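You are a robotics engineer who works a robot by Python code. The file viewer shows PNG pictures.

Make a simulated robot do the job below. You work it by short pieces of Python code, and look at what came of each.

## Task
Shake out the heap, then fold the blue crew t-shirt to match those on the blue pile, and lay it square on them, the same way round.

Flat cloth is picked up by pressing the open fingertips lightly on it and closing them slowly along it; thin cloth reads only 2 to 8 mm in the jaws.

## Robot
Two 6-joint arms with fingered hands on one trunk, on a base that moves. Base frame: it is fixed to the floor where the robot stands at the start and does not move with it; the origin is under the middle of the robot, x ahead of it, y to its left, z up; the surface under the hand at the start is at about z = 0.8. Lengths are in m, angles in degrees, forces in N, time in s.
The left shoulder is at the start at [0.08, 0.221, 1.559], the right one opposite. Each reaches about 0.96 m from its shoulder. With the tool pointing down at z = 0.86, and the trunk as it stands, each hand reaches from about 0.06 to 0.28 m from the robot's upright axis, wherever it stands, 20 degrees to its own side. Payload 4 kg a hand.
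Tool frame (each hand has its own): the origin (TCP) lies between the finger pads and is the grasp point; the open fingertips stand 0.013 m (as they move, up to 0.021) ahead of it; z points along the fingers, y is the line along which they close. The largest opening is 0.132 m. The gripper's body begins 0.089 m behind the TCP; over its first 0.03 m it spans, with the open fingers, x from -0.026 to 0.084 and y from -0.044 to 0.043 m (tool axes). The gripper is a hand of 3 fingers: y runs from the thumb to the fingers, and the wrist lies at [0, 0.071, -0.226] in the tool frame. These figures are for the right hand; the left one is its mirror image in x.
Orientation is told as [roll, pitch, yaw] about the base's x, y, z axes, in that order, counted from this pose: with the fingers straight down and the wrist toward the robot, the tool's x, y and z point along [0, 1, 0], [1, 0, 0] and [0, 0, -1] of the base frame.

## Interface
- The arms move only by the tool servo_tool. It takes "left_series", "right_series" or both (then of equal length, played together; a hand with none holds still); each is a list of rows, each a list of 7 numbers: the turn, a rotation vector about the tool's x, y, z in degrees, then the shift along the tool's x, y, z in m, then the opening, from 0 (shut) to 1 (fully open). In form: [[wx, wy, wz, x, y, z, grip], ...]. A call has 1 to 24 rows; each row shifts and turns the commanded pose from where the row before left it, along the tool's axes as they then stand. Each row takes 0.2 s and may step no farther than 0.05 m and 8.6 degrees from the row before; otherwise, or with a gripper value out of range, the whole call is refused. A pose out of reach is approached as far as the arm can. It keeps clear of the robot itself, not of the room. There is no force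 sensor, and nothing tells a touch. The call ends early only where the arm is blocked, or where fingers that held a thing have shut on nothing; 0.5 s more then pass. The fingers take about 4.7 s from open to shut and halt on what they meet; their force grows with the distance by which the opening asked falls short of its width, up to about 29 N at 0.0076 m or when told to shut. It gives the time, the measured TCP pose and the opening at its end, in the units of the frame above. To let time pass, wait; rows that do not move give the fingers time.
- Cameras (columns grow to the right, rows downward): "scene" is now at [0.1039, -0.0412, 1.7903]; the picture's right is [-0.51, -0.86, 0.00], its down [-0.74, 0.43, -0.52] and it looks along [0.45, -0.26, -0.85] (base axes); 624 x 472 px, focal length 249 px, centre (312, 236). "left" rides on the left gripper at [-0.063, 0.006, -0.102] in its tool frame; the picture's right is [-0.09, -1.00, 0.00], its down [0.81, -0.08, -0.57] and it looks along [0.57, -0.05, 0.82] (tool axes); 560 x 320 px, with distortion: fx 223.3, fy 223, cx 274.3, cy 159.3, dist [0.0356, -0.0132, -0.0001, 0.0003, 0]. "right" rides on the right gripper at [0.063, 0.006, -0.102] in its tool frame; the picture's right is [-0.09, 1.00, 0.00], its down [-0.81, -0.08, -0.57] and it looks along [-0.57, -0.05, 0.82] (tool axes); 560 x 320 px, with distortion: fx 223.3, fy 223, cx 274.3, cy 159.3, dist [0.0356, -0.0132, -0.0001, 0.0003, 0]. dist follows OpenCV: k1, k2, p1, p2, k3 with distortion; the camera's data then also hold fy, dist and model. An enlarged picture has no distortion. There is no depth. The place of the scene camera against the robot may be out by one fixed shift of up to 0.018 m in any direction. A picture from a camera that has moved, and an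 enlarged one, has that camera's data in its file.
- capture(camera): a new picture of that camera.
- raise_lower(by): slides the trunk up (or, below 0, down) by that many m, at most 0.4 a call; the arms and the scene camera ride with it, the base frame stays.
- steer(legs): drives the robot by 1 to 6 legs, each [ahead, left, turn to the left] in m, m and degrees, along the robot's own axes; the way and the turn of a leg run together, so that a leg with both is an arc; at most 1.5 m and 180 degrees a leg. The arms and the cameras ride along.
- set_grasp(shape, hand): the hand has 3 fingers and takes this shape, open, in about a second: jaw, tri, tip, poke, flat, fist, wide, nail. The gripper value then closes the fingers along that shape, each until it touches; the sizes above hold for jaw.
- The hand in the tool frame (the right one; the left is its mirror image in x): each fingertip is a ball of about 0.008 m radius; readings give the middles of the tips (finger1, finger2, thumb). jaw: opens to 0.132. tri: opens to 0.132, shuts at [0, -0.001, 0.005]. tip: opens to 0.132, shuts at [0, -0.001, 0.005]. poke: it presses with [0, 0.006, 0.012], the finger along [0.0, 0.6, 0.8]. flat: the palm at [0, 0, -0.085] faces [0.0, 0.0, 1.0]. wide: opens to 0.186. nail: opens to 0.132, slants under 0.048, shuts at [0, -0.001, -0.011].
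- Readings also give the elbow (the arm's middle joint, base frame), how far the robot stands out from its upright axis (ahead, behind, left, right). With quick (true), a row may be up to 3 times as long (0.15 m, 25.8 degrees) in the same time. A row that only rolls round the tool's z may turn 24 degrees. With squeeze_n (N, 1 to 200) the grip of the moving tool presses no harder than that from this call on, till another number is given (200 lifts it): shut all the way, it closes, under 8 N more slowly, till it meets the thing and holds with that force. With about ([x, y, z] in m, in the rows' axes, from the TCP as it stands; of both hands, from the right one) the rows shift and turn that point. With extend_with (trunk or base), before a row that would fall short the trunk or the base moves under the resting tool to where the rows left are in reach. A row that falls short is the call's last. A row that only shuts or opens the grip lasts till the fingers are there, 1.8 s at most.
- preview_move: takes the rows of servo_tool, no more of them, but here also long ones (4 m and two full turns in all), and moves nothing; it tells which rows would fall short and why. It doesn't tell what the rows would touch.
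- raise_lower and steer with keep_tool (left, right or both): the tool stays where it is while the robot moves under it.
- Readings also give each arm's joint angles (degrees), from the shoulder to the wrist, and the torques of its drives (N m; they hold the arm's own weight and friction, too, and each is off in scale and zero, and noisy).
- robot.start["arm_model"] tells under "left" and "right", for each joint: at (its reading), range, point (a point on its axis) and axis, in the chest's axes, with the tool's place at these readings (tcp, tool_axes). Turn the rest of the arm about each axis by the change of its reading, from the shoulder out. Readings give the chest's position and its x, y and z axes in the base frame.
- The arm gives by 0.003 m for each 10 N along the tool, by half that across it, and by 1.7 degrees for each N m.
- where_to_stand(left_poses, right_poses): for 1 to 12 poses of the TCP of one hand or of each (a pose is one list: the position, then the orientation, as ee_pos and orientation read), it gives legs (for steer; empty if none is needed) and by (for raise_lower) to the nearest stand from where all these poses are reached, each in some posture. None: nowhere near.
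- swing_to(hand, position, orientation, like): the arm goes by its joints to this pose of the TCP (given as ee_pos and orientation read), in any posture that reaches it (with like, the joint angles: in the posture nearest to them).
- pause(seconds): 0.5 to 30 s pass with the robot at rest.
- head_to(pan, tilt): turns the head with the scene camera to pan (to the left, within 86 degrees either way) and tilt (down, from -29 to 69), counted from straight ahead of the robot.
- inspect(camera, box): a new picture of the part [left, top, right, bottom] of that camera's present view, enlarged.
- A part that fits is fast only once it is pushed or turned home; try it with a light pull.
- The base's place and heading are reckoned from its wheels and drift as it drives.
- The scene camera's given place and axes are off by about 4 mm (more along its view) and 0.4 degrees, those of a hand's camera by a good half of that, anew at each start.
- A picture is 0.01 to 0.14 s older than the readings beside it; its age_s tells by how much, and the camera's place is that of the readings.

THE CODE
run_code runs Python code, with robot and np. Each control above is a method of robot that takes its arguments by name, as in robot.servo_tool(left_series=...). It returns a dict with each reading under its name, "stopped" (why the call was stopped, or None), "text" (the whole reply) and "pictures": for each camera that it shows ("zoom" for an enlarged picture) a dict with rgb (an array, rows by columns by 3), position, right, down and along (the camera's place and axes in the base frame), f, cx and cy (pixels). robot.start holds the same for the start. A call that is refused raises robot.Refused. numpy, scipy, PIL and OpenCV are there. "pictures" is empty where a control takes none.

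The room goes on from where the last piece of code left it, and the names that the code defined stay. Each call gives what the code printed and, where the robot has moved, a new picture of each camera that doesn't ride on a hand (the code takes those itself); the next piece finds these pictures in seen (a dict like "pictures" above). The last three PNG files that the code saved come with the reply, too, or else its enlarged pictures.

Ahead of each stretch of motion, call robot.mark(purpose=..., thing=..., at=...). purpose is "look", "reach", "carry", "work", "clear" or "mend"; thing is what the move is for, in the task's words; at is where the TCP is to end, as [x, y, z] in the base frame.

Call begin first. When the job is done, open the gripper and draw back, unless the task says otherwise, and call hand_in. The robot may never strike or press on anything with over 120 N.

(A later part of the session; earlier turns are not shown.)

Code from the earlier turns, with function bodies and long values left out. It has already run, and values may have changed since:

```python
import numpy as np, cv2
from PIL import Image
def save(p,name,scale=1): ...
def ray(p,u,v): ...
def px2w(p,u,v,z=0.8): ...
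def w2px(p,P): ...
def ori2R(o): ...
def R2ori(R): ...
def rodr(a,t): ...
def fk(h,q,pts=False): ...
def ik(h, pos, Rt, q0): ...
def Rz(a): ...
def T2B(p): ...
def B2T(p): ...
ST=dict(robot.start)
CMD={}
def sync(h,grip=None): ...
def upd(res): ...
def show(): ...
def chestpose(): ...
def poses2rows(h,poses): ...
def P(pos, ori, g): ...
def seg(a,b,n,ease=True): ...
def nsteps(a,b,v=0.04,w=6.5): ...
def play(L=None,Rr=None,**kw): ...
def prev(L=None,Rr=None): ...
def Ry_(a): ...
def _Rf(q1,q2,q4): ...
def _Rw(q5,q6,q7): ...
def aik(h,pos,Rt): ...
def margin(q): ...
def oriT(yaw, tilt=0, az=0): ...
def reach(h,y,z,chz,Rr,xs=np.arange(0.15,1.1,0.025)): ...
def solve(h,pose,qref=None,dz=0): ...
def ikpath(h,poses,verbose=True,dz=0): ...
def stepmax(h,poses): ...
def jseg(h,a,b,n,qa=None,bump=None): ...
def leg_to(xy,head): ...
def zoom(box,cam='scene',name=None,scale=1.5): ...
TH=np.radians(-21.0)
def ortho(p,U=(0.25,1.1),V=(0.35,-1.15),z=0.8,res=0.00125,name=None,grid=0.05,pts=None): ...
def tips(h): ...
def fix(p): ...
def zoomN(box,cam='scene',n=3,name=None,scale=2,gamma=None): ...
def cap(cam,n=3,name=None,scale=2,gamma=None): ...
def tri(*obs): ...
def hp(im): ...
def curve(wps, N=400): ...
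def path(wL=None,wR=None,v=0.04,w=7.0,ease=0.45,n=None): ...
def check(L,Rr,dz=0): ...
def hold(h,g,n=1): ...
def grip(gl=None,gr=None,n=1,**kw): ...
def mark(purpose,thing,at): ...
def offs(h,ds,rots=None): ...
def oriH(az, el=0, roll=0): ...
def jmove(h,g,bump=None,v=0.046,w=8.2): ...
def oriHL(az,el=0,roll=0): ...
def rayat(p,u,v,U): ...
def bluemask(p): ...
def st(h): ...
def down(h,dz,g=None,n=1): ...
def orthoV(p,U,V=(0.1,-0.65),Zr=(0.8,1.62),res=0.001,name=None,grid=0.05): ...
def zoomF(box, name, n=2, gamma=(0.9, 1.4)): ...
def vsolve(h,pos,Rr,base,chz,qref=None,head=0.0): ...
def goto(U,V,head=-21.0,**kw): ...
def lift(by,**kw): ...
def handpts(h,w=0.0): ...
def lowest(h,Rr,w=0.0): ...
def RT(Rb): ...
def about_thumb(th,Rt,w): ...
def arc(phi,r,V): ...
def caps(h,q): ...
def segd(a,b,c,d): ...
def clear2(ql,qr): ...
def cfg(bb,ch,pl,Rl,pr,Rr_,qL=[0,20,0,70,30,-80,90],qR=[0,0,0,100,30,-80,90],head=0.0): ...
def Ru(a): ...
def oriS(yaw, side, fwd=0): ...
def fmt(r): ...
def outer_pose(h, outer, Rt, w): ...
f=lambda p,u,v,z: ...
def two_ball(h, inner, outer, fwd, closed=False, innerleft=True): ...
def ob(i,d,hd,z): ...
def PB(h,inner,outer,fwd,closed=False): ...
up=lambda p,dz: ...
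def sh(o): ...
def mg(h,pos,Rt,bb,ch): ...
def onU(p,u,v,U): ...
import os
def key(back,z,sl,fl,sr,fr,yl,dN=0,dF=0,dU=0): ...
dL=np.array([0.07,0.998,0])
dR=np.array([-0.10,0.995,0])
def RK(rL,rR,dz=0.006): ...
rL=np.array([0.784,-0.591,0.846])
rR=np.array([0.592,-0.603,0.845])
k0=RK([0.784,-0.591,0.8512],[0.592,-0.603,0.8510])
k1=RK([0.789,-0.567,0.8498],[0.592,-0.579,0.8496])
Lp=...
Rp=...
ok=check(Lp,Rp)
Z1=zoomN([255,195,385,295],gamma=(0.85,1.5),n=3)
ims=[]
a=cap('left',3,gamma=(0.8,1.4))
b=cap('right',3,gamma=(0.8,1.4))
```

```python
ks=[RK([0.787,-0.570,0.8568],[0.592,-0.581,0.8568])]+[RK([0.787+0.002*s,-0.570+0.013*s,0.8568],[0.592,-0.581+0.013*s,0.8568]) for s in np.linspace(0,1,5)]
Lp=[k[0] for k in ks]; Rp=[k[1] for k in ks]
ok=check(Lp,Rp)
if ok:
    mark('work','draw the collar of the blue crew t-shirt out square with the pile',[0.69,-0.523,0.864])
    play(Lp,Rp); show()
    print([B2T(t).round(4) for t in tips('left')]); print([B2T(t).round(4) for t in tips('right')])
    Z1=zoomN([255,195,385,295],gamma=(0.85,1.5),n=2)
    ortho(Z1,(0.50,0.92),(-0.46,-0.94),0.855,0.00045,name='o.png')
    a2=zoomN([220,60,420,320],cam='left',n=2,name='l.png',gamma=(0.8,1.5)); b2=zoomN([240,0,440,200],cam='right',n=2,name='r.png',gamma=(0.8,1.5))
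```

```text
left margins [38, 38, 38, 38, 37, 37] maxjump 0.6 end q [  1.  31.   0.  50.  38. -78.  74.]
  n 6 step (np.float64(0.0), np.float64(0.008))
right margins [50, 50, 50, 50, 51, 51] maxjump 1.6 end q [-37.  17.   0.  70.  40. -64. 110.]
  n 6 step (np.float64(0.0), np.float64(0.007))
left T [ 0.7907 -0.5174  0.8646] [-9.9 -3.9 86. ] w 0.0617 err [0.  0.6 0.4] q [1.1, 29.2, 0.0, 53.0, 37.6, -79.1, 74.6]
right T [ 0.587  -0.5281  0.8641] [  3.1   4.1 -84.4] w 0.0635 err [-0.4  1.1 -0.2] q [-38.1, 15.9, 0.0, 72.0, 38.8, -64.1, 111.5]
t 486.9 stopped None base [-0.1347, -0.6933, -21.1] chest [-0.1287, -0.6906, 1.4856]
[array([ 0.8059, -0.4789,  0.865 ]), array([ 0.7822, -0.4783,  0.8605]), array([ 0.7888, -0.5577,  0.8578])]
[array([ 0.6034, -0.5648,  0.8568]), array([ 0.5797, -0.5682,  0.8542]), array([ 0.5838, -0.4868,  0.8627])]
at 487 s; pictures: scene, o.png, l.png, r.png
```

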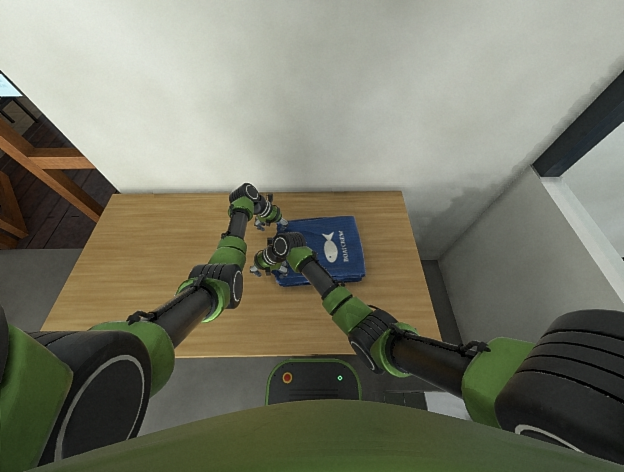

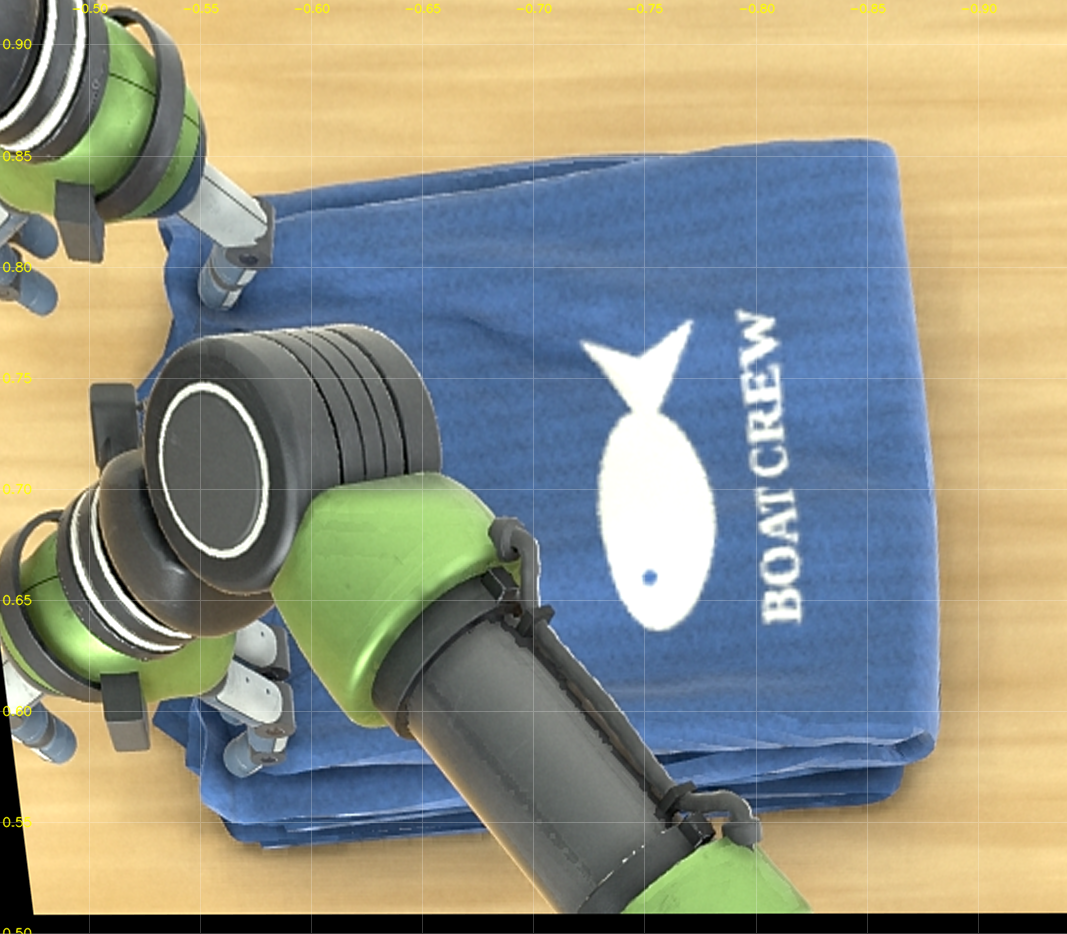

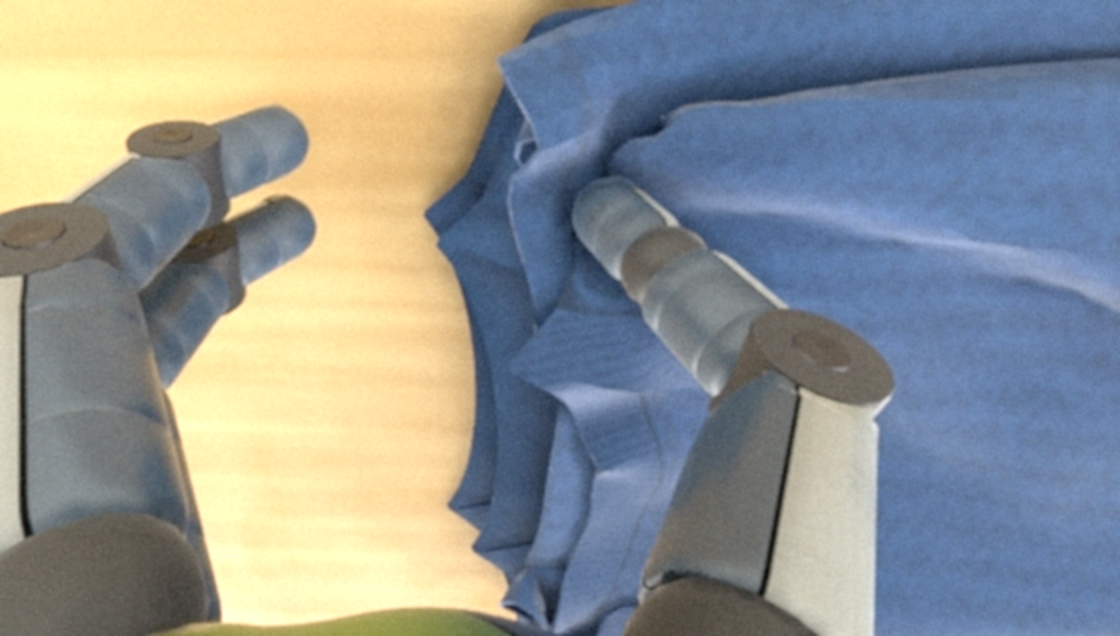

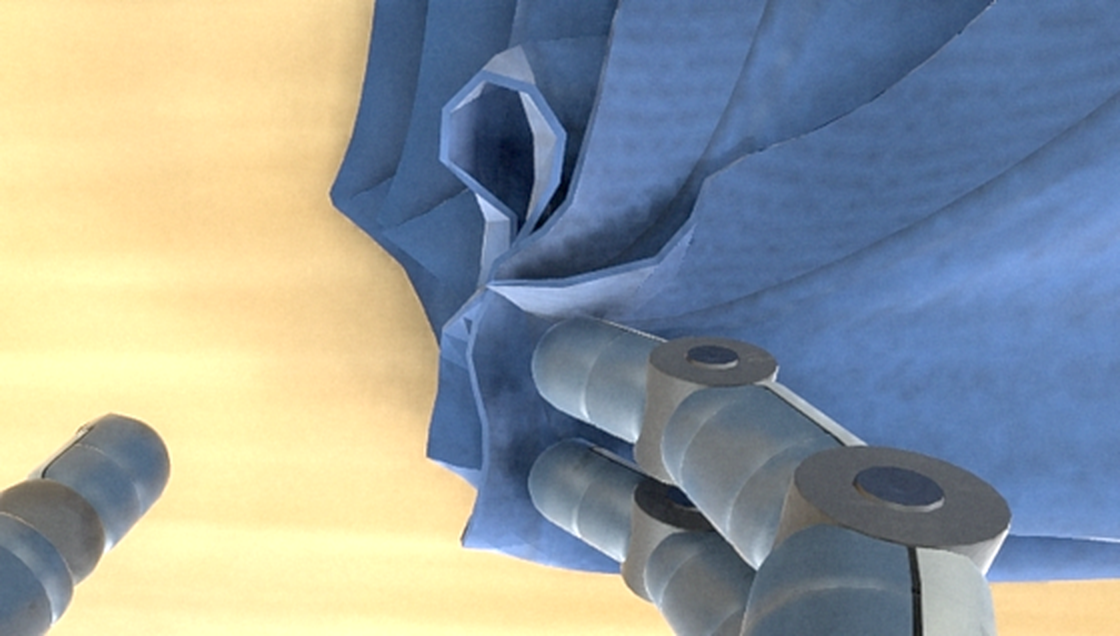

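```python
a2=zoomN([260,170,400,320],cam='left',n=4,name='l.png',gamma=(0.75,1.6)); b2=zoomN([270,0,410,160],cam='right',n=4,name='r.png',gamma=(0.75,1.6))
Z1=zoomN([262,210,322,290],name='z1.png',gamma=(0.8,1.7),n=3)
print(B2T(a2['position']).round(3),B2T(b2['position']).round(3))
```

```text
[ 0.835 -0.522  0.976] [ 0.647 -0.536  0.968]
at 487 s; pictures: l.png, r.png, z1.png
```

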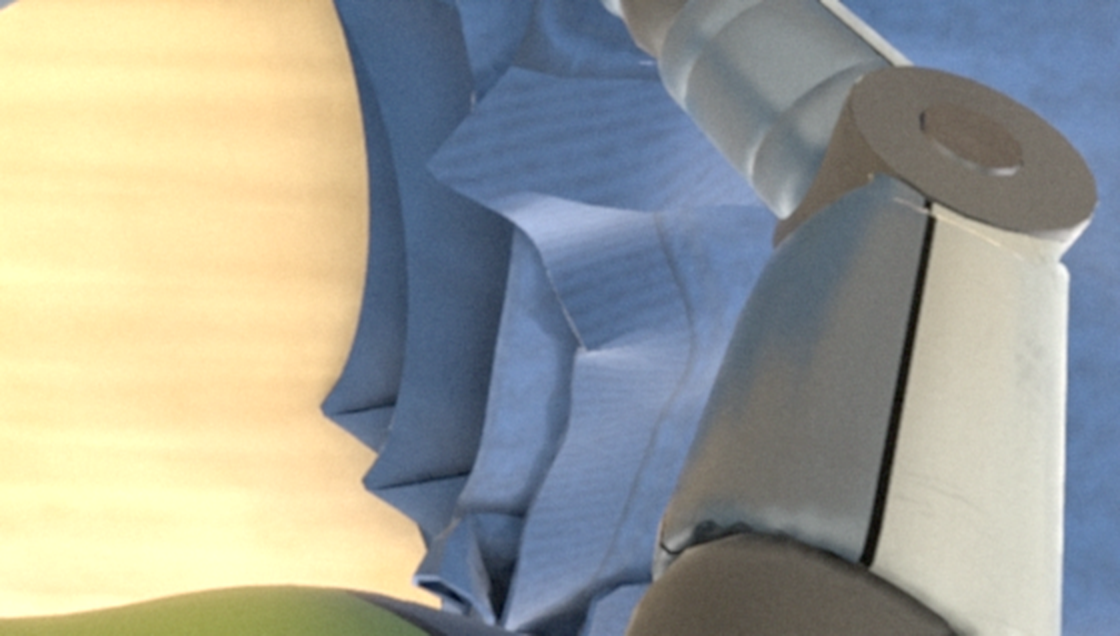

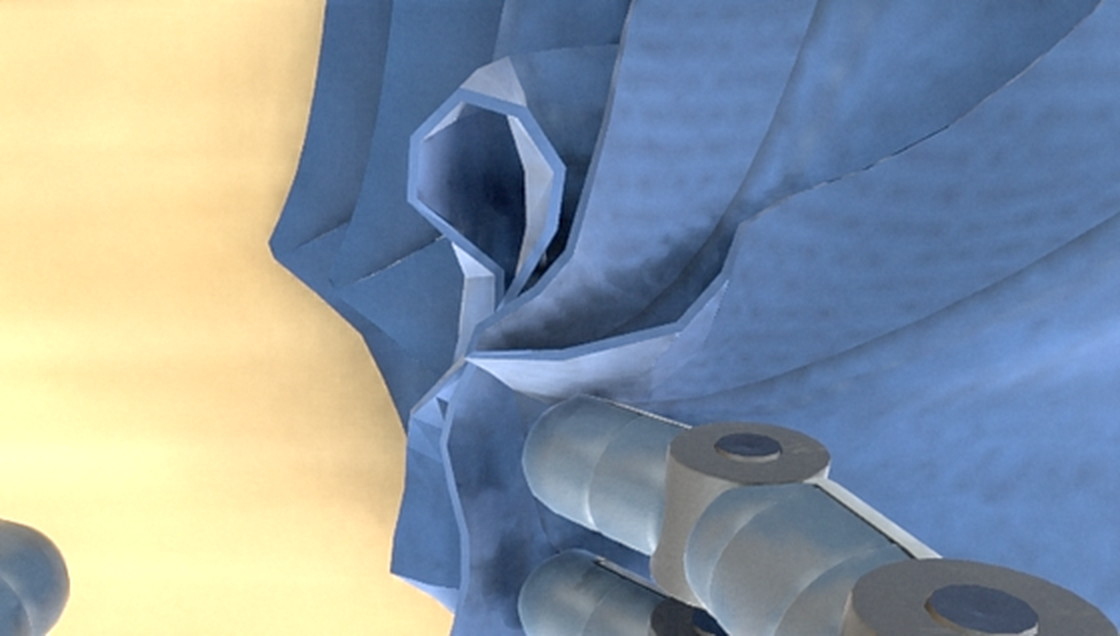

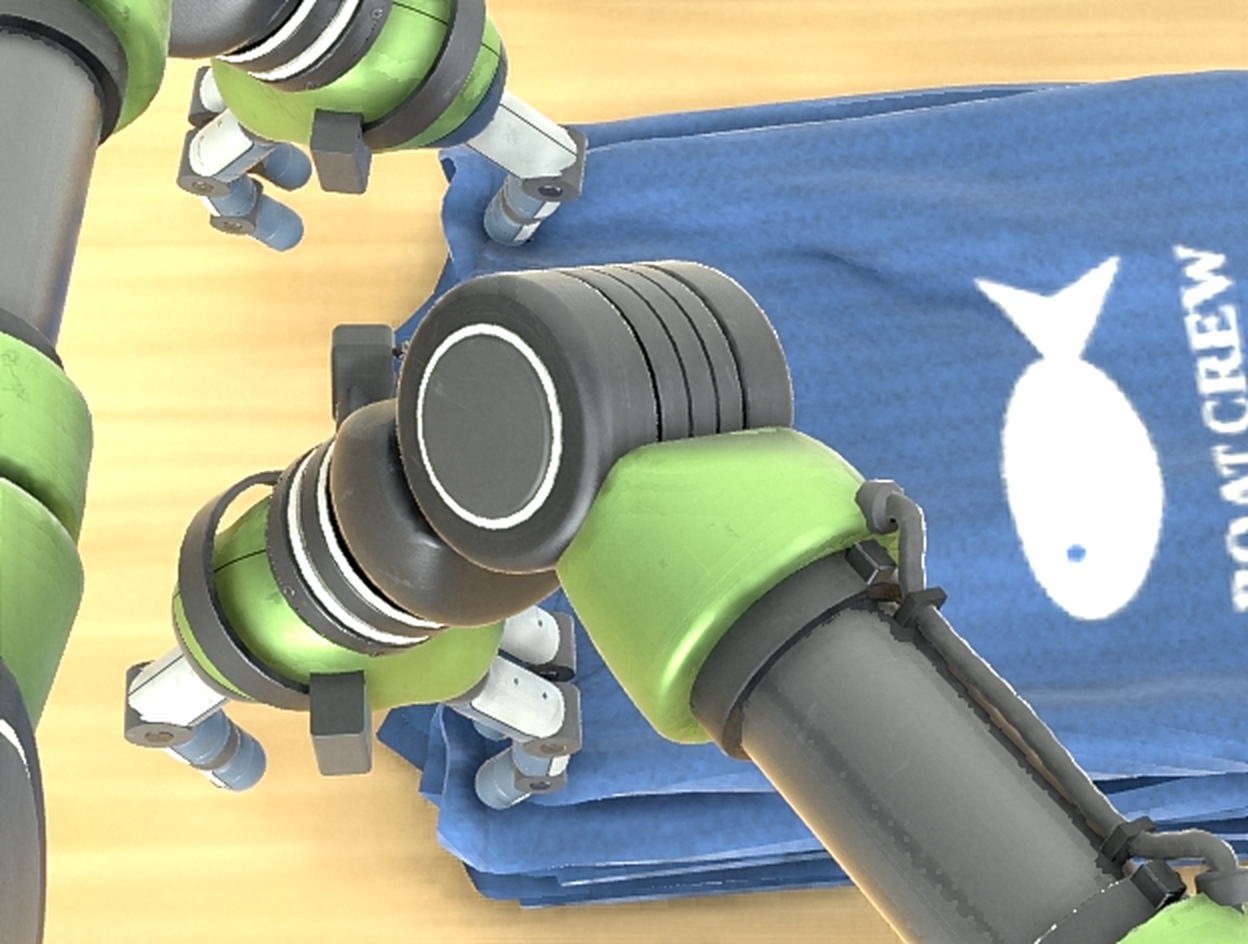

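```python
print('loop',tri((a2,415/2,580/2),(b2,412/2,140/2)),'near tip',tri((a2,505/2,632/2),(b2,468/2,358/2)),'pile tip',tri((a2,363/2,487/2),(b2,330/2,288/2)),'pile low tip',tri((a2,322/2,410/2),(b2,270/2,243/2)))
print('flap side',tri((a2,527/2,513/2),(b2,618/2,43/2)),'front band kink',tri((a2,592/2,598/2),(b2,738/2,225/2)))
for z in(0.855,0.865,0.875): print(z,'far tip',f(a2,430,168,z),'base',f(a2,513,68,z),'neck kink',f(a2,587,350,z),'hem edge',f(a2,495,350,z-0.01))
qL=ST['left_joint angles']; qR=ST['right_joint angles']
for UL,UR in((0.775,0.595),(0.755,0.61),(0.75,0.62)):
  for fl,fr in((10,3),(0,15),(-5,25)):
    print(UL,UR,fl,fr,sh(fmt(cfg((0.123,-0.696),1.4856,[UL,-0.55,0.865],oriS(88,0,fl),[UR,-0.565,0.865],oriS(-86,0,fr),qL=qL,qR=qR))))
```

```text
loop (array([ 0.6399, -0.539 ,  0.8523]), [0.0006, 0.0006]) near tip (array([ 0.6147, -0.5543,  0.8463]), [0.0053, 0.0053]) pile tip (array([ 0.6164, -0.5287,  0.8155]), [0.0005, 0.0005]) pile low tip (array([ 0.6201, -0.5173,  0.797 ]), [0.0002, 0.0002])
flap side (array([ 0.6492, -0.5618,  0.8432]), [0.0008, 0.0008]) front band kink (array([ 0.6312, -0.5772,  0.8486]), [0.0016, 0.0016])
0.855 far tip [ 0.744 -0.534  0.855] base [ 0.762 -0.545  0.855] neck kink [ 0.708 -0.563  0.855] hem edge [ 0.696 -0.55   0.845]
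0.865 far tip [ 0.751 -0.533  0.865] base [ 0.768 -0.543  0.865] neck kink [ 0.718 -0.56   0.865] hem edge [ 0.707 -0.548  0.855]
0.875 far tip [ 0.759 -0.532  0.875] base [ 0.774 -0.541  0.875] neck kink [ 0.729 -0.556  0.875] hem edge [ 0.717 -0.546  0.865]
0.775 0.595 10 3 (37, 47, 0.02, 57, 74)
0.775 0.595 0 15 (34, 57, 0.06, 41, 81)
0.775 0.595 -5 25 (25, 60, 0.091, 27, 84)
0.755 0.61 10 3 (35, 48, -0.012, 63, 71)
0.755 0.61 0 15 (31, 57, 0.023, 50, 78)
0.755 0.61 -5 25 (30, 62, 0.061, 41, 82)
0.75 0.62 10 3 (35, 48, -0.034, 64, 69)
0.75 0.62 0 15 (30, 57, 0.015, 52, 77)
0.75 0.62 -5 25 (29, 64, 0.046, 44, 80)
at 487 s; pictures: none, as the robot has not moved
```

```python
dL=np.array([np.cos(np.radians(80)),np.sin(np.radians(80)),0]); dR=np.array([np.cos(np.radians(96)),np.sin(np.radians(96)),0])
cL=np.array([0.772,-0.589,0.8515]); cR=np.array([0.600,-0.598,0.8515]); D=0.048
def PP(dz,D_,zp=0.8515,closed=False,sh_=0):
    a_=cL+sh_*dL+[0,0,dz]; b_=cR+sh_*dR+[0,0,dz]
    return PB('left',ob(a_,dL,D_,zp+dz),a_,2,closed),PB('right',ob(b_,dR,D_,zp+dz),b_,7,closed)
k0=PP(0.024,0.072,zp=0.855,sh_=0.024); k1=PP(0.024,D+0.002,sh_=0.003); k2=PP(0.008,D); k3=PP(0,D)
Lp,Rp=path([k[0] for k in(k0,k1,k2,k3)],[k[1] for k in(k0,k1,k2,k3)],v=0.0055,w=3)
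ok=check(Lp,Rp); prev(Lp,Rp)
if ok:
    mark('mend','shoulders of the blue crew t-shirt',[0.687,-0.57,0.857])
    play(Lp,Rp); show()
    print([B2T(t).round(4) for t in tips('left')]); print([B2T(t).round(4) for t in tips('right')])
    a2=zoomN([170,60,400,260],cam='left',n=2,name='l.png',gamma=(0.8,1.5)); b2=zoomN([170,20,400,220],cam='right',n=2,name='r.png',gamma=(0.8,1.5))
```

```text
left margins [36, 34, 33, 31, 29, 28, 29, 29, 29, 29, 29, 30, 31, 32, 33, 34, 33] maxjump 2.8 end q [ -3.  38.   0.  35.  41. -81.  72.]
  n 17 step (np.float64(2.6), np.float64(0.005))
right margins [51, 50, 50, 50, 50, 50, 49, 48, 48, 47, 47, 47, 47, 48, 49, 49, 50] maxjump 1.5 end q [-35.  12.   0.  76.  35. -65. 108.]
  n 17 step (np.float64(1.1), np.float64(0.005))
every row is in reach
left fingertips at the last pose, as now bent (base frame): [[0.553, -0.777, 0.852], [0.531, -0.766, 0.851], [0.501, -0.84, 0.852]]
right fingertips at the last pose, as now bent (base frame): [[0.353, -0.791, 0.85], [0.33, -0.785, 0.849], [0.363, -0.71, 0.851]]
left T [ 0.7761 -0.5645  0.8586] [-2.2  0.1 80. ] w 0.032 err [0.2 0.4 2.6] q [-2.3, 36.7, 0.0, 38.7, 40.4, -82.1, 73.2]
right T [ 0.5963 -0.5733  0.8599] [  6.8  -0.2 -84.2] w 0.0317 err [-0.1  1.5  3.9] q [-35.6, 12.2, 0.0, 77.0, 33.9, -65.9, 109.7]
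t 491.3 stopped None base [-0.1347, -0.6933, -21.1] chest [-0.131, -0.6905, 1.4858]
[array([ 0.7923, -0.5436,  0.854 ]), array([ 0.7687, -0.5393,  0.8528]), array([ 0.772 , -0.5883,  0.8543])]
[array([ 0.6116, -0.5941,  0.856 ]), array([ 0.5869, -0.5974,  0.8545]), array([ 0.5945, -0.5507,  0.8561])]
at 492 s; pictures: scene, l.png, r.png
```

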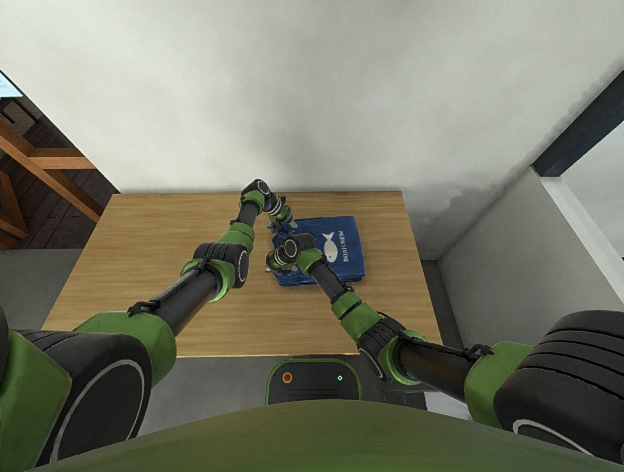

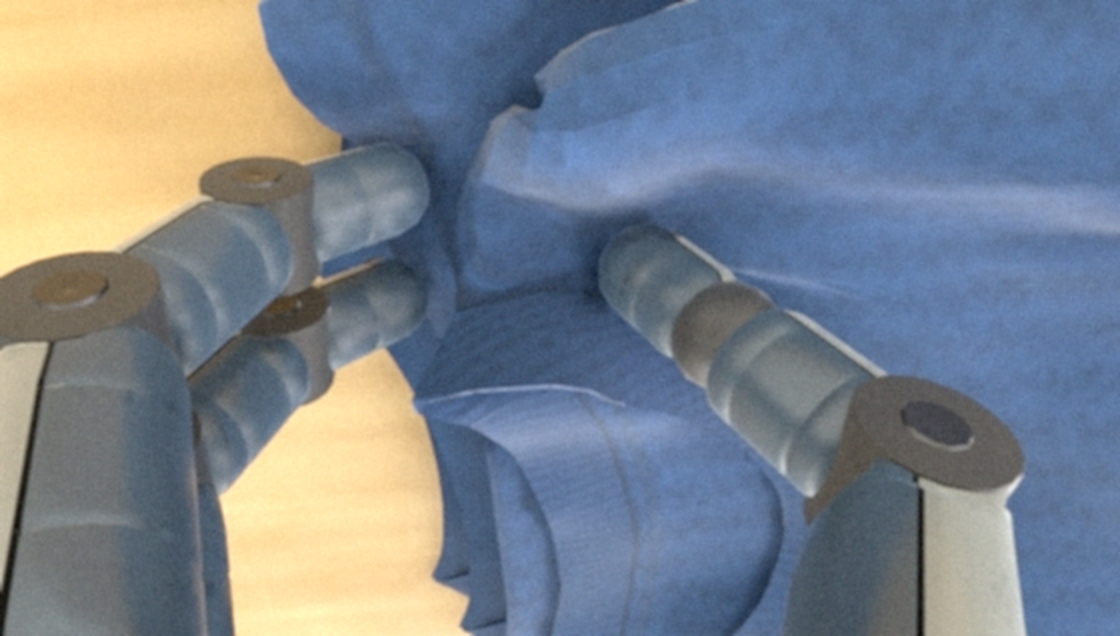

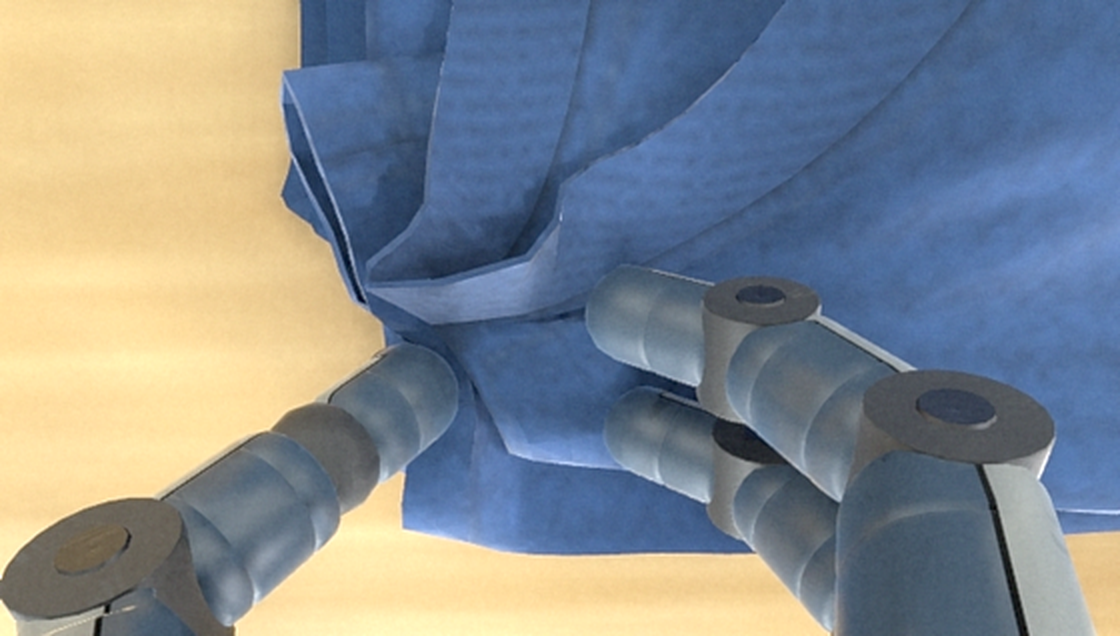

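```python
Lp=[];Rp=[]; n=9
for k in range(0,n+1):
    s=k/n; Dk=D+(0.0165-D)*s
    Lp.append(PB('left',ob(cL,dL,Dk,0.8508+0.0012*s),cL+[0,0,0.0005*s],2,k==n)); Rp.append(PB('right',ob(cR,dR,Dk,0.8492+0.0025*s),cR+[0,0,0.0005+0.0005*s],7,k==n))
Lp.append(Lp[-1]); Rp.append(Rp[-1])
ok=check(Lp,Rp)
if ok:
    mark('mend','shoulders of the blue crew t-shirt',[0.687,-0.585,0.857])
    play(Lp,Rp,squeeze_n=15); show()
    a2=zoomN([170,60,400,260],cam='left',n=2,name='l.png',gamma=(0.8,1.5)); b2=zoomN([170,20,400,220],cam='right',n=2,name='r.png',gamma=(0.8,1.5))
```

```text
left margins [30, 31, 31, 31, 31, 32, 32, 32, 32, 33, 33] maxjump 6.4 end q [ -4.  38.   0.  35.  41. -80.  73.]
  n 11 step (np.float64(0.8), np.float64(0.002))
right margins [49, 49, 49, 49, 49, 48, 48, 48, 48, 48, 48] maxjump 2.8 end q [-34.  12.   0.  77.  32. -67. 109.]
  n 11 step (np.float64(3.3), np.float64(0.002))
left T [ 0.773  -0.5792  0.8576] [-2.   0.1 80.1] w 0.0088 err [0.1 1.3 1.1] q [-3.8, 35.8, 0.0, 40.2, 40.5, -81.7, 74.9]
right T [ 0.599  -0.5874  0.8587] [  7.1  -3.1 -84.2] w 0.0106 err [1.3 2.4 2.1] q [-35.3, 11.6, 0.0, 78.2, 31.1, -67.5, 110.3]
t 495.0 stopped None base [-0.1347, -0.6932, -21.0] chest [-0.1291, -0.6899, 1.4857]
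at 495 s; pictures: scene, l.png, r.png
```

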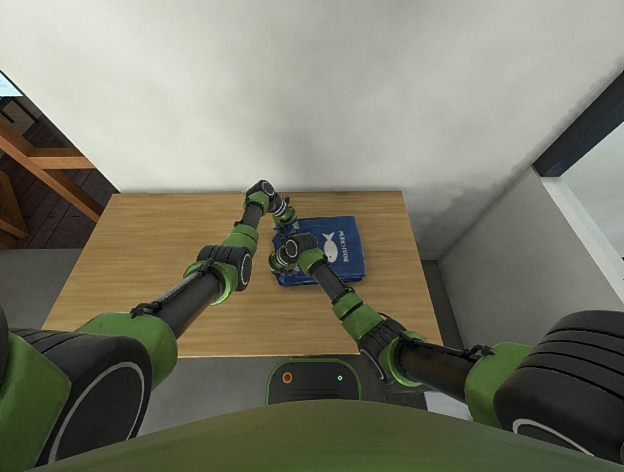

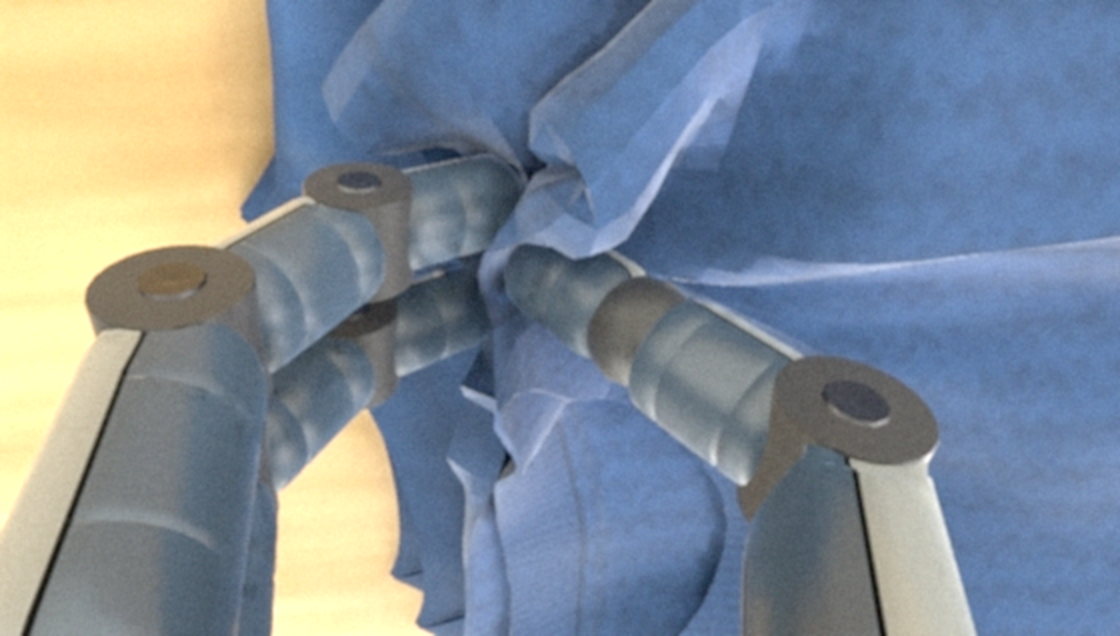

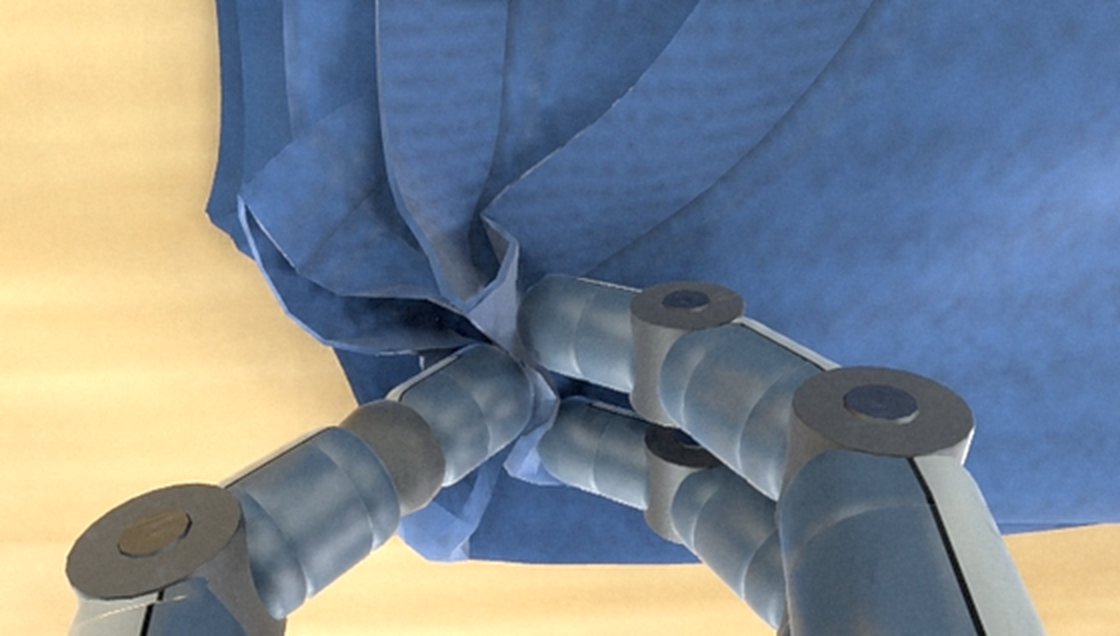

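```python
pL=B2T(CMD['left'][0]); pR=B2T(CMD['right'][0]); RLc=Rz(-TH)@CMD['left'][1]; RRc=Rz(-TH)@CMD['right'][1]
Lp,Rp=path([P(pL+[0,0.002,0.022],RLc,0)],[P(pR+[0,0.002,0.022],RRc,0)],v=0.006)
ok=check(Lp,Rp)
if ok:
    mark('work','draw the collar of the blue crew t-shirt out square with the pile',[0.687,-0.583,0.879])
    play(Lp,Rp); show()
    Z1=zoomN([262,210,332,290],name='z1.png',gamma=(0.8,1.7),n=2)
    a2=zoomN([150,20,420,280],cam='left',n=2,name='l.png',gamma=(0.8,1.5)); b2=zoomN([150,20,400,240],cam='right',n=2,name='r.png',gamma=(0.8,1.5))
```

```text
left margins [35, 34, 33, 32, 31, 31] maxjump 3.3 end q [ -4.  35.   0.  44.  40. -84.  77.]
  n 6 step (np.float64(0.0), np.float64(0.005))
right margins [47, 47, 46, 46, 45, 45] maxjump 1.3 end q [-35.  12.   0.  81.  31. -70. 111.]
  n 6 step (np.float64(0.0), np.float64(0.005))
left T [ 0.7728 -0.5776  0.8791] [-2.   0.1 80.1] w 0.0079 err [-0.2  1.   0.6] q [-3.6, 33.6, 0.0, 47.9, 40.1, -85.9, 78.3]
right T [ 0.5982 -0.5869  0.8779] [  7.   -3.2 -84.2] w 0.0097 err [-0.   1.2 -0.7] q [-35.5, 11.4, 0.0, 81.9, 30.2, -70.4, 112.4]
t 496.8 stopped None base [-0.1347, -0.6933, -21.1] chest [-0.1284, -0.6909, 1.4856]
at 497 s; pictures: scene, z1.png, l.png, r.png
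```

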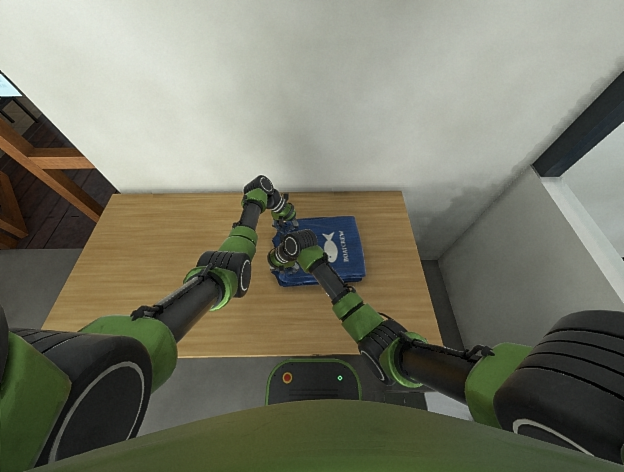

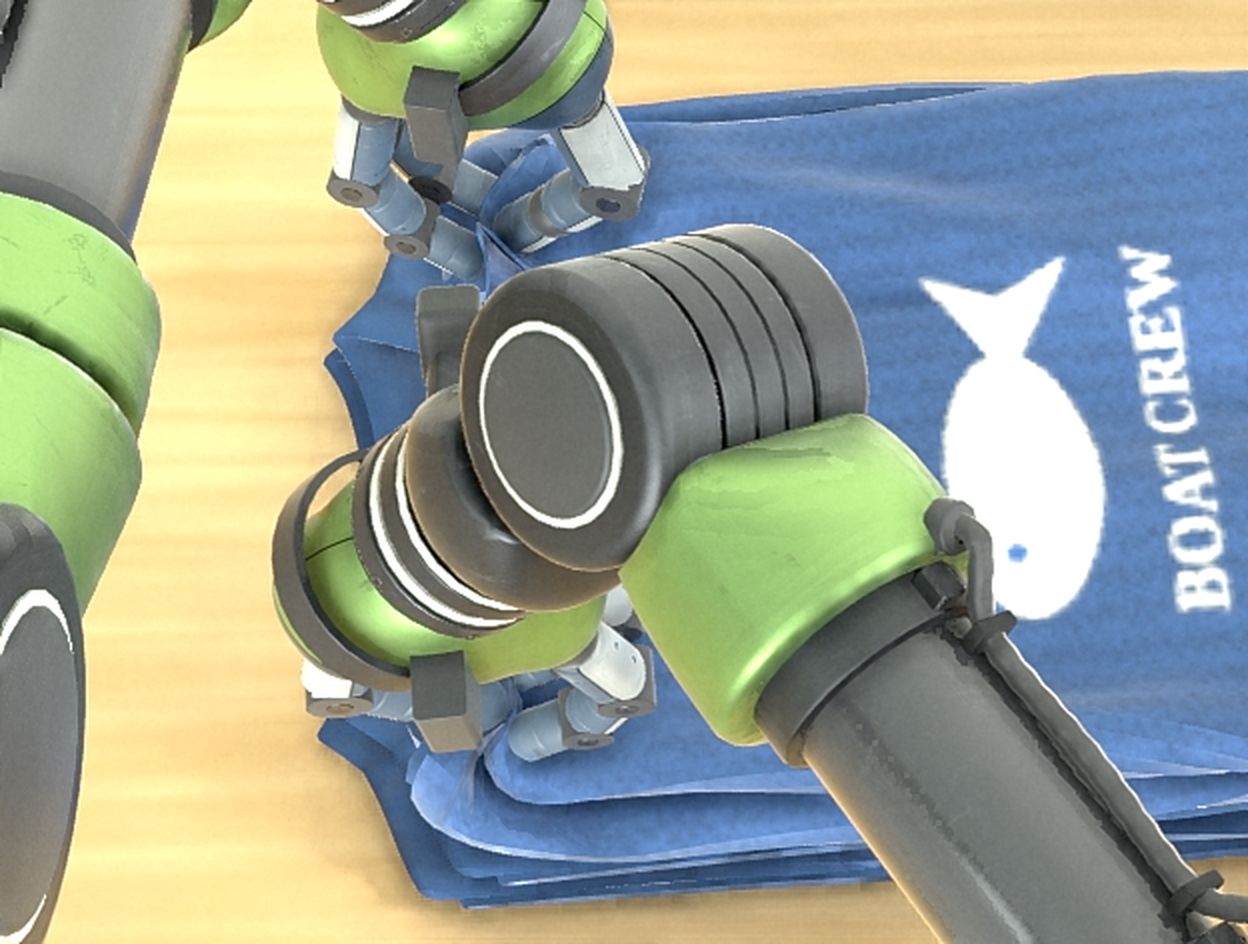

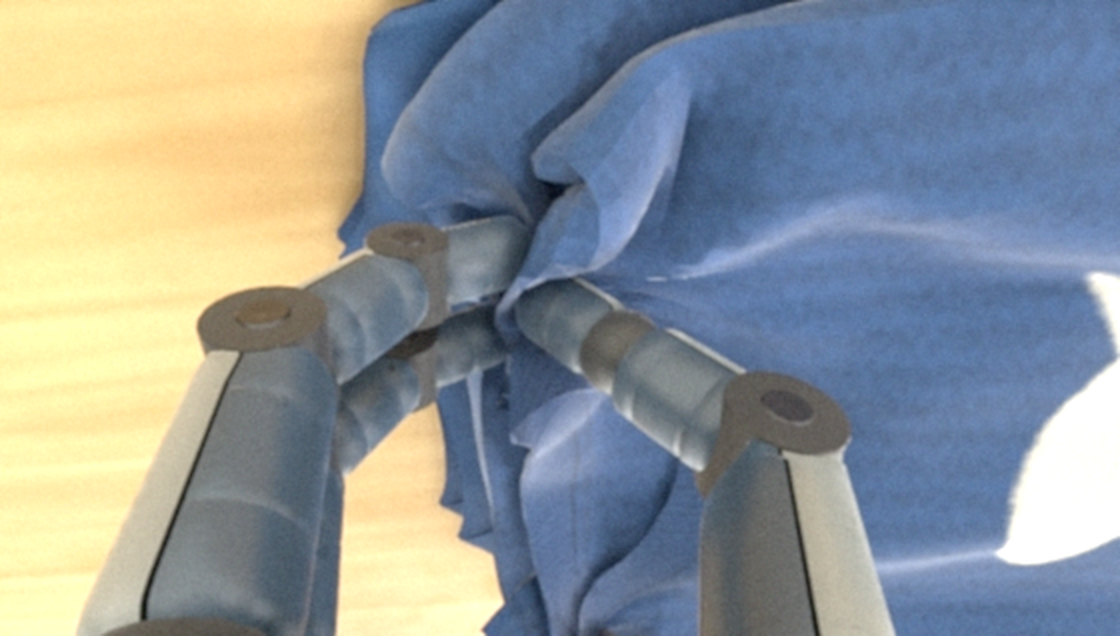

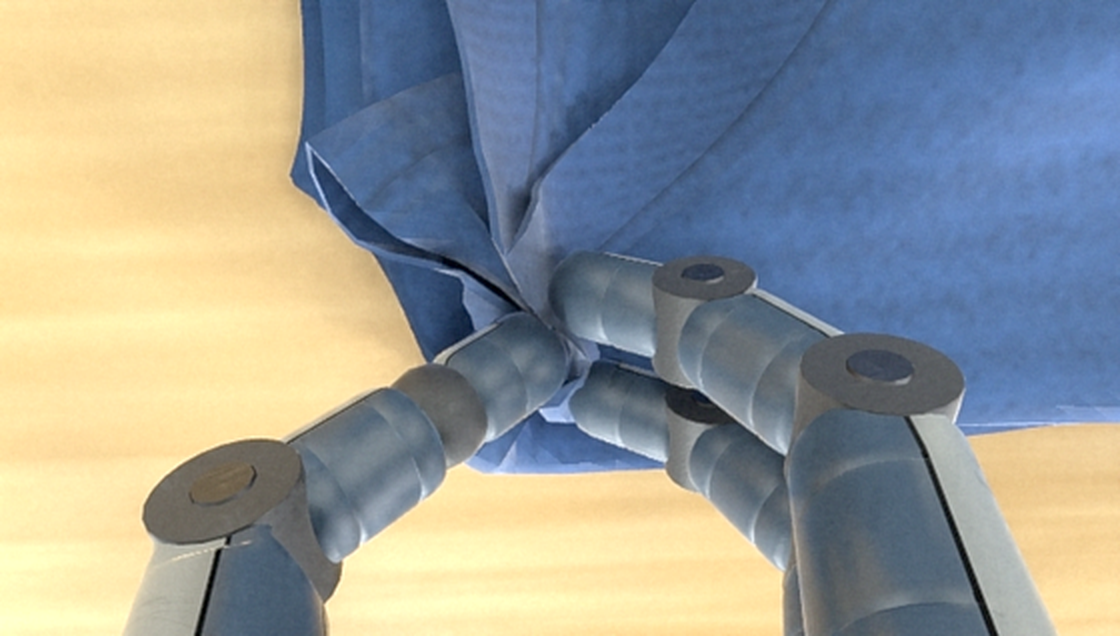

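```python
pL=B2T(CMD['left'][0]); pR=B2T(CMD['right'][0])
Lp,Rp=path([P(pL+[0.003,0.026,-0.006],RLc,0)],[P(pR+[-0.001,0.027,-0.006],RRc,0)],v=0.005)
ok=check(Lp,Rp)
if ok:
    mark('work','draw the collar of the blue crew t-shirt out square with the pile',[0.687,-0.557,0.873])
    play(Lp,Rp); show()
    Z1=zoomN([255,195,385,295],gamma=(0.85,1.5),n=2)
    ortho(Z1,(0.50,0.92),(-0.46,-0.94),0.855,0.00045,name='o.png')
    a2=zoomN([150,20,420,280],cam='left',n=2,name='l.png',gamma=(0.8,1.5)); b2=zoomN([150,20,400,240],cam='right',n=2,name='r.png',gamma=(0.8,1.5))
```

```text
left margins [30, 30, 30, 30, 30, 30, 30, 30] maxjump 3.3 end q [ -1.  36.   0.  42.  40. -85.  74.]
  n 8 step (np.float64(0.0), np.float64(0.004))
right margins [45, 45, 46, 46, 47, 47, 48, 48] maxjump 1.1 end q [-37.  14.   0.  77.  31. -67. 113.]
  n 8 step (np.float64(0.0), np.float64(0.004))
left T [ 0.7755 -0.552   0.8727] [-2.   0.2 80.1] w 0.0077 err [-0.6  0.7  0.2] q [-1.1, 34.5, 0.0, 45.2, 40.0, -86.2, 75.2]
right T [ 0.5971 -0.56    0.8719] [  7.   -3.2 -84.1] w 0.0097 err [-0.2  1.1 -0.7] q [-38.3, 14.0, 0.0, 77.4, 29.5, -67.4, 114.0]
t 499.4 stopped None base [-0.1347, -0.6933, -21.1] chest [-0.1284, -0.6909, 1.4856]
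at 501 s; pictures: scene, o.png, l.png, r.png
```

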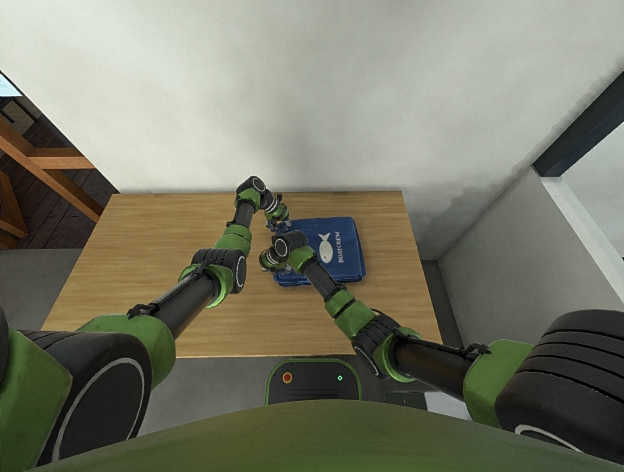

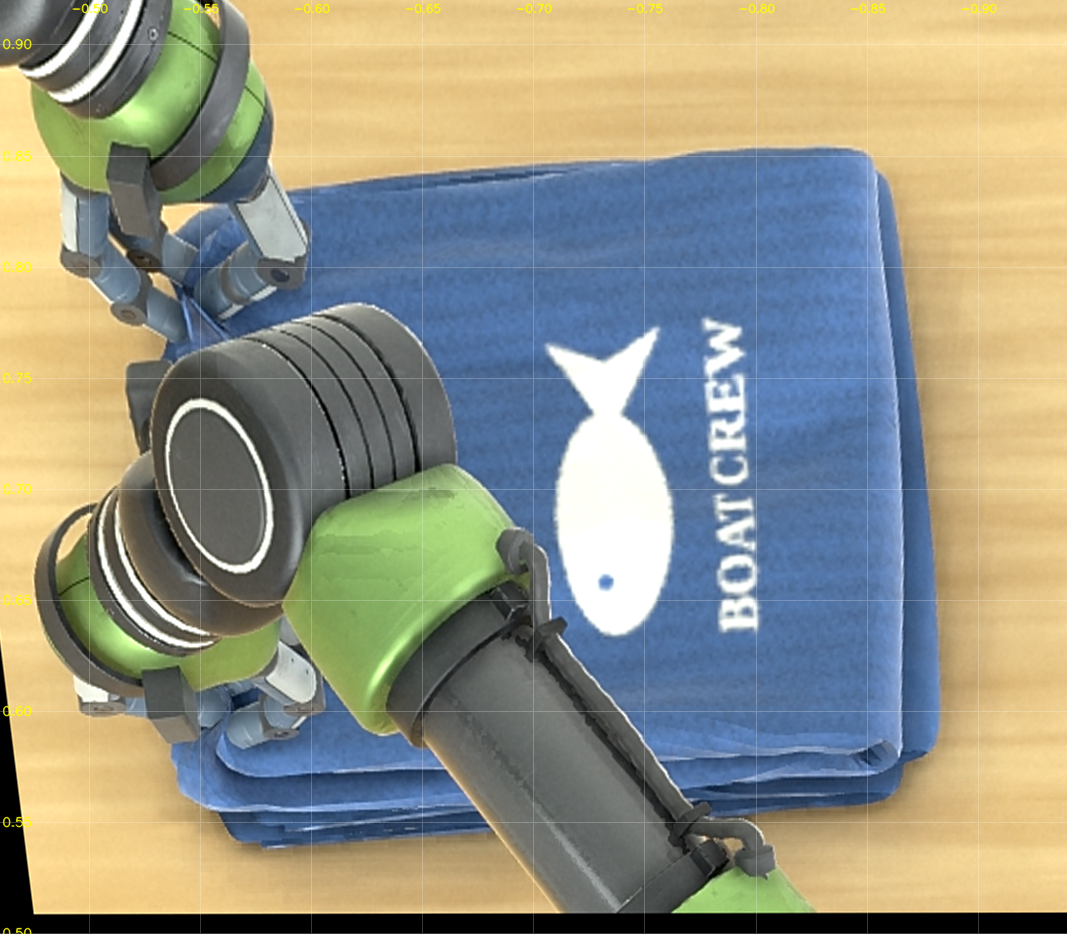

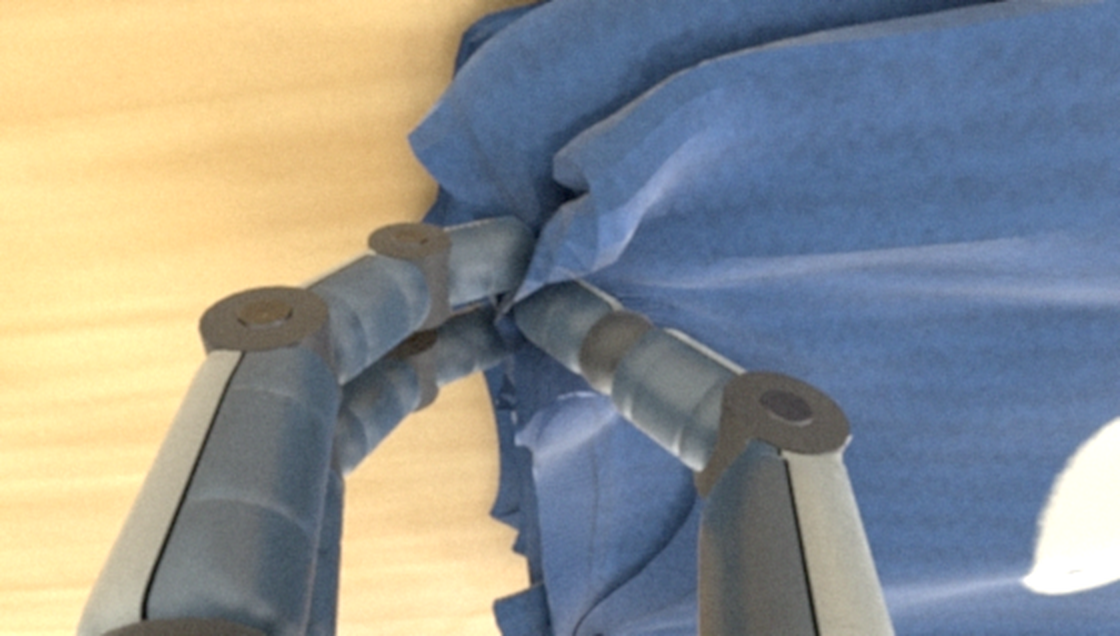

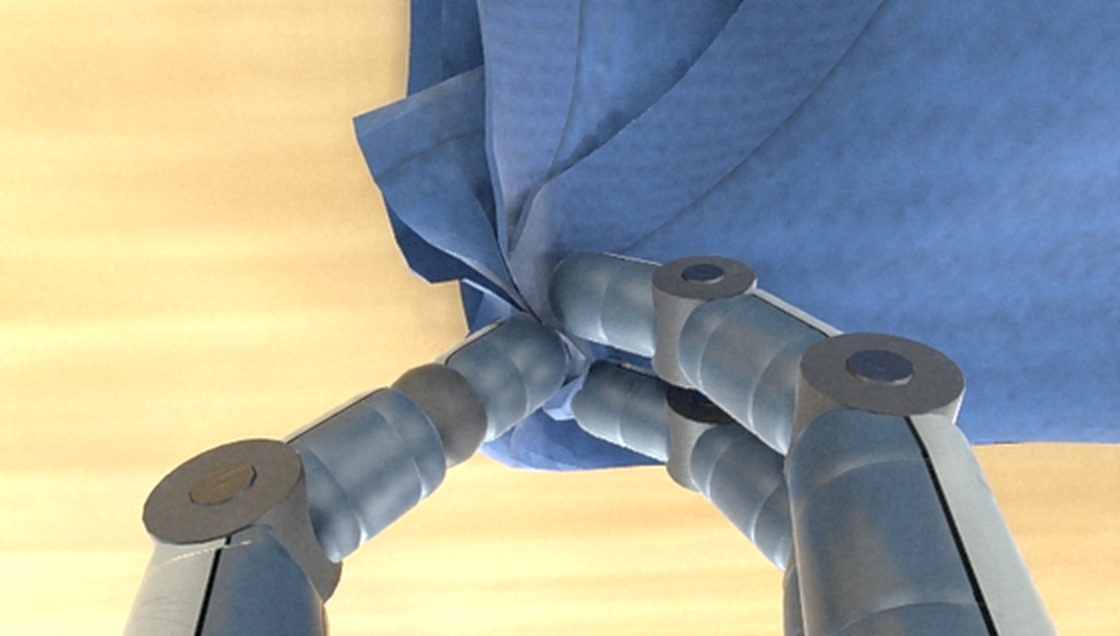

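```python
uL=np.array([0.7745,-0.560,0.859]); uR=np.array([0.598,-0.569,0.859])
k0=(PB('left',ob(uL,dL,0.0165,0.858),uL,2,True),PB('right',ob(uR,dR,0.0165,0.858),uR,7,True))
Lp,Rp=path([k0[0]],[k0[1]],v=0.005)
n=8
for k in range(1,n+1):
    s=k/n
    Lp.append(PB('left',ob(uL,dL,0.019+0.04*s,0.858+0.002*s),uL,2)); Rp.append(PB('right',ob(uR,dR,0.019+0.04*s,0.858+0.002*s),uR,7))
for dz,dv in((0.006,0.001),(0.016,0.004),(0.03,0.01),(0.045,0.016)):
    a_=uL+[0,dv,dz]; b_=uR+[0,dv,dz]
    Lp.append(PB('left',ob(a_,dL,0.059,a_[2]+0.001),a_,2+dz*100)); Rp.append(PB('right',ob(b_,dR,0.059,b_[2]+0.001),b_,7+dz*100))
ok=check(Lp,Rp)
if ok:
    mark('clear','folded blue crew t-shirt',[0.687,-0.52,0.908])
    play(Lp,Rp); show()
    Z1=zoomN([255,195,385,295],gamma=(0.85,1.5),n=2)
    ortho(Z1,(0.50,0.92),(-0.46,-0.94),0.855,0.00045,name='o.png')
    a=cap('left',2,'l.png',gamma=(0.8,1.3)); b=cap('right',2,'r.png',gamma=(0.8,1.3))
```

```text
left margins [30, 31, 31, 31, 32, 32, 32, 31, 31, 31, 31, 31, 30, 28, 26, 23] maxjump 5.9 end q [  2.  31.   0.  58.  39. -92.  75.]
  n 16 step (np.float64(1.7), np.float64(0.016))
right margins [48, 48, 49, 49, 50, 50, 50, 51, 51, 51, 52, 52, 51, 51, 51, 50] maxjump 2.6 end q [-41.  14.   0.  82.  30. -65. 115.]
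  n 16 step (np.float64(1.7), np.float64(0.016))
left T [ 0.7782 -0.5131  0.9098] [-6.6 -0.9 80.1] w 0.0416 err [-0.4  1.7  0.8] q [2.8, 29.3, 0.0, 60.2, 39.4, -92.6, 75.6]
right T [ 0.5932 -0.523   0.9078] [ 11.2   0.8 -84.1] w 0.0405 err [-0.4  1.4 -1.1] q [-41.5, 13.5, 0.0, 82.8, 29.2, -65.2, 116.6]
t 505.3 stopped None base [-0.1347, -0.6933, -21.1] chest [-0.1285, -0.6904, 1.4856]
at 505 s; pictures: scene, o.png, l.png, r.png
```

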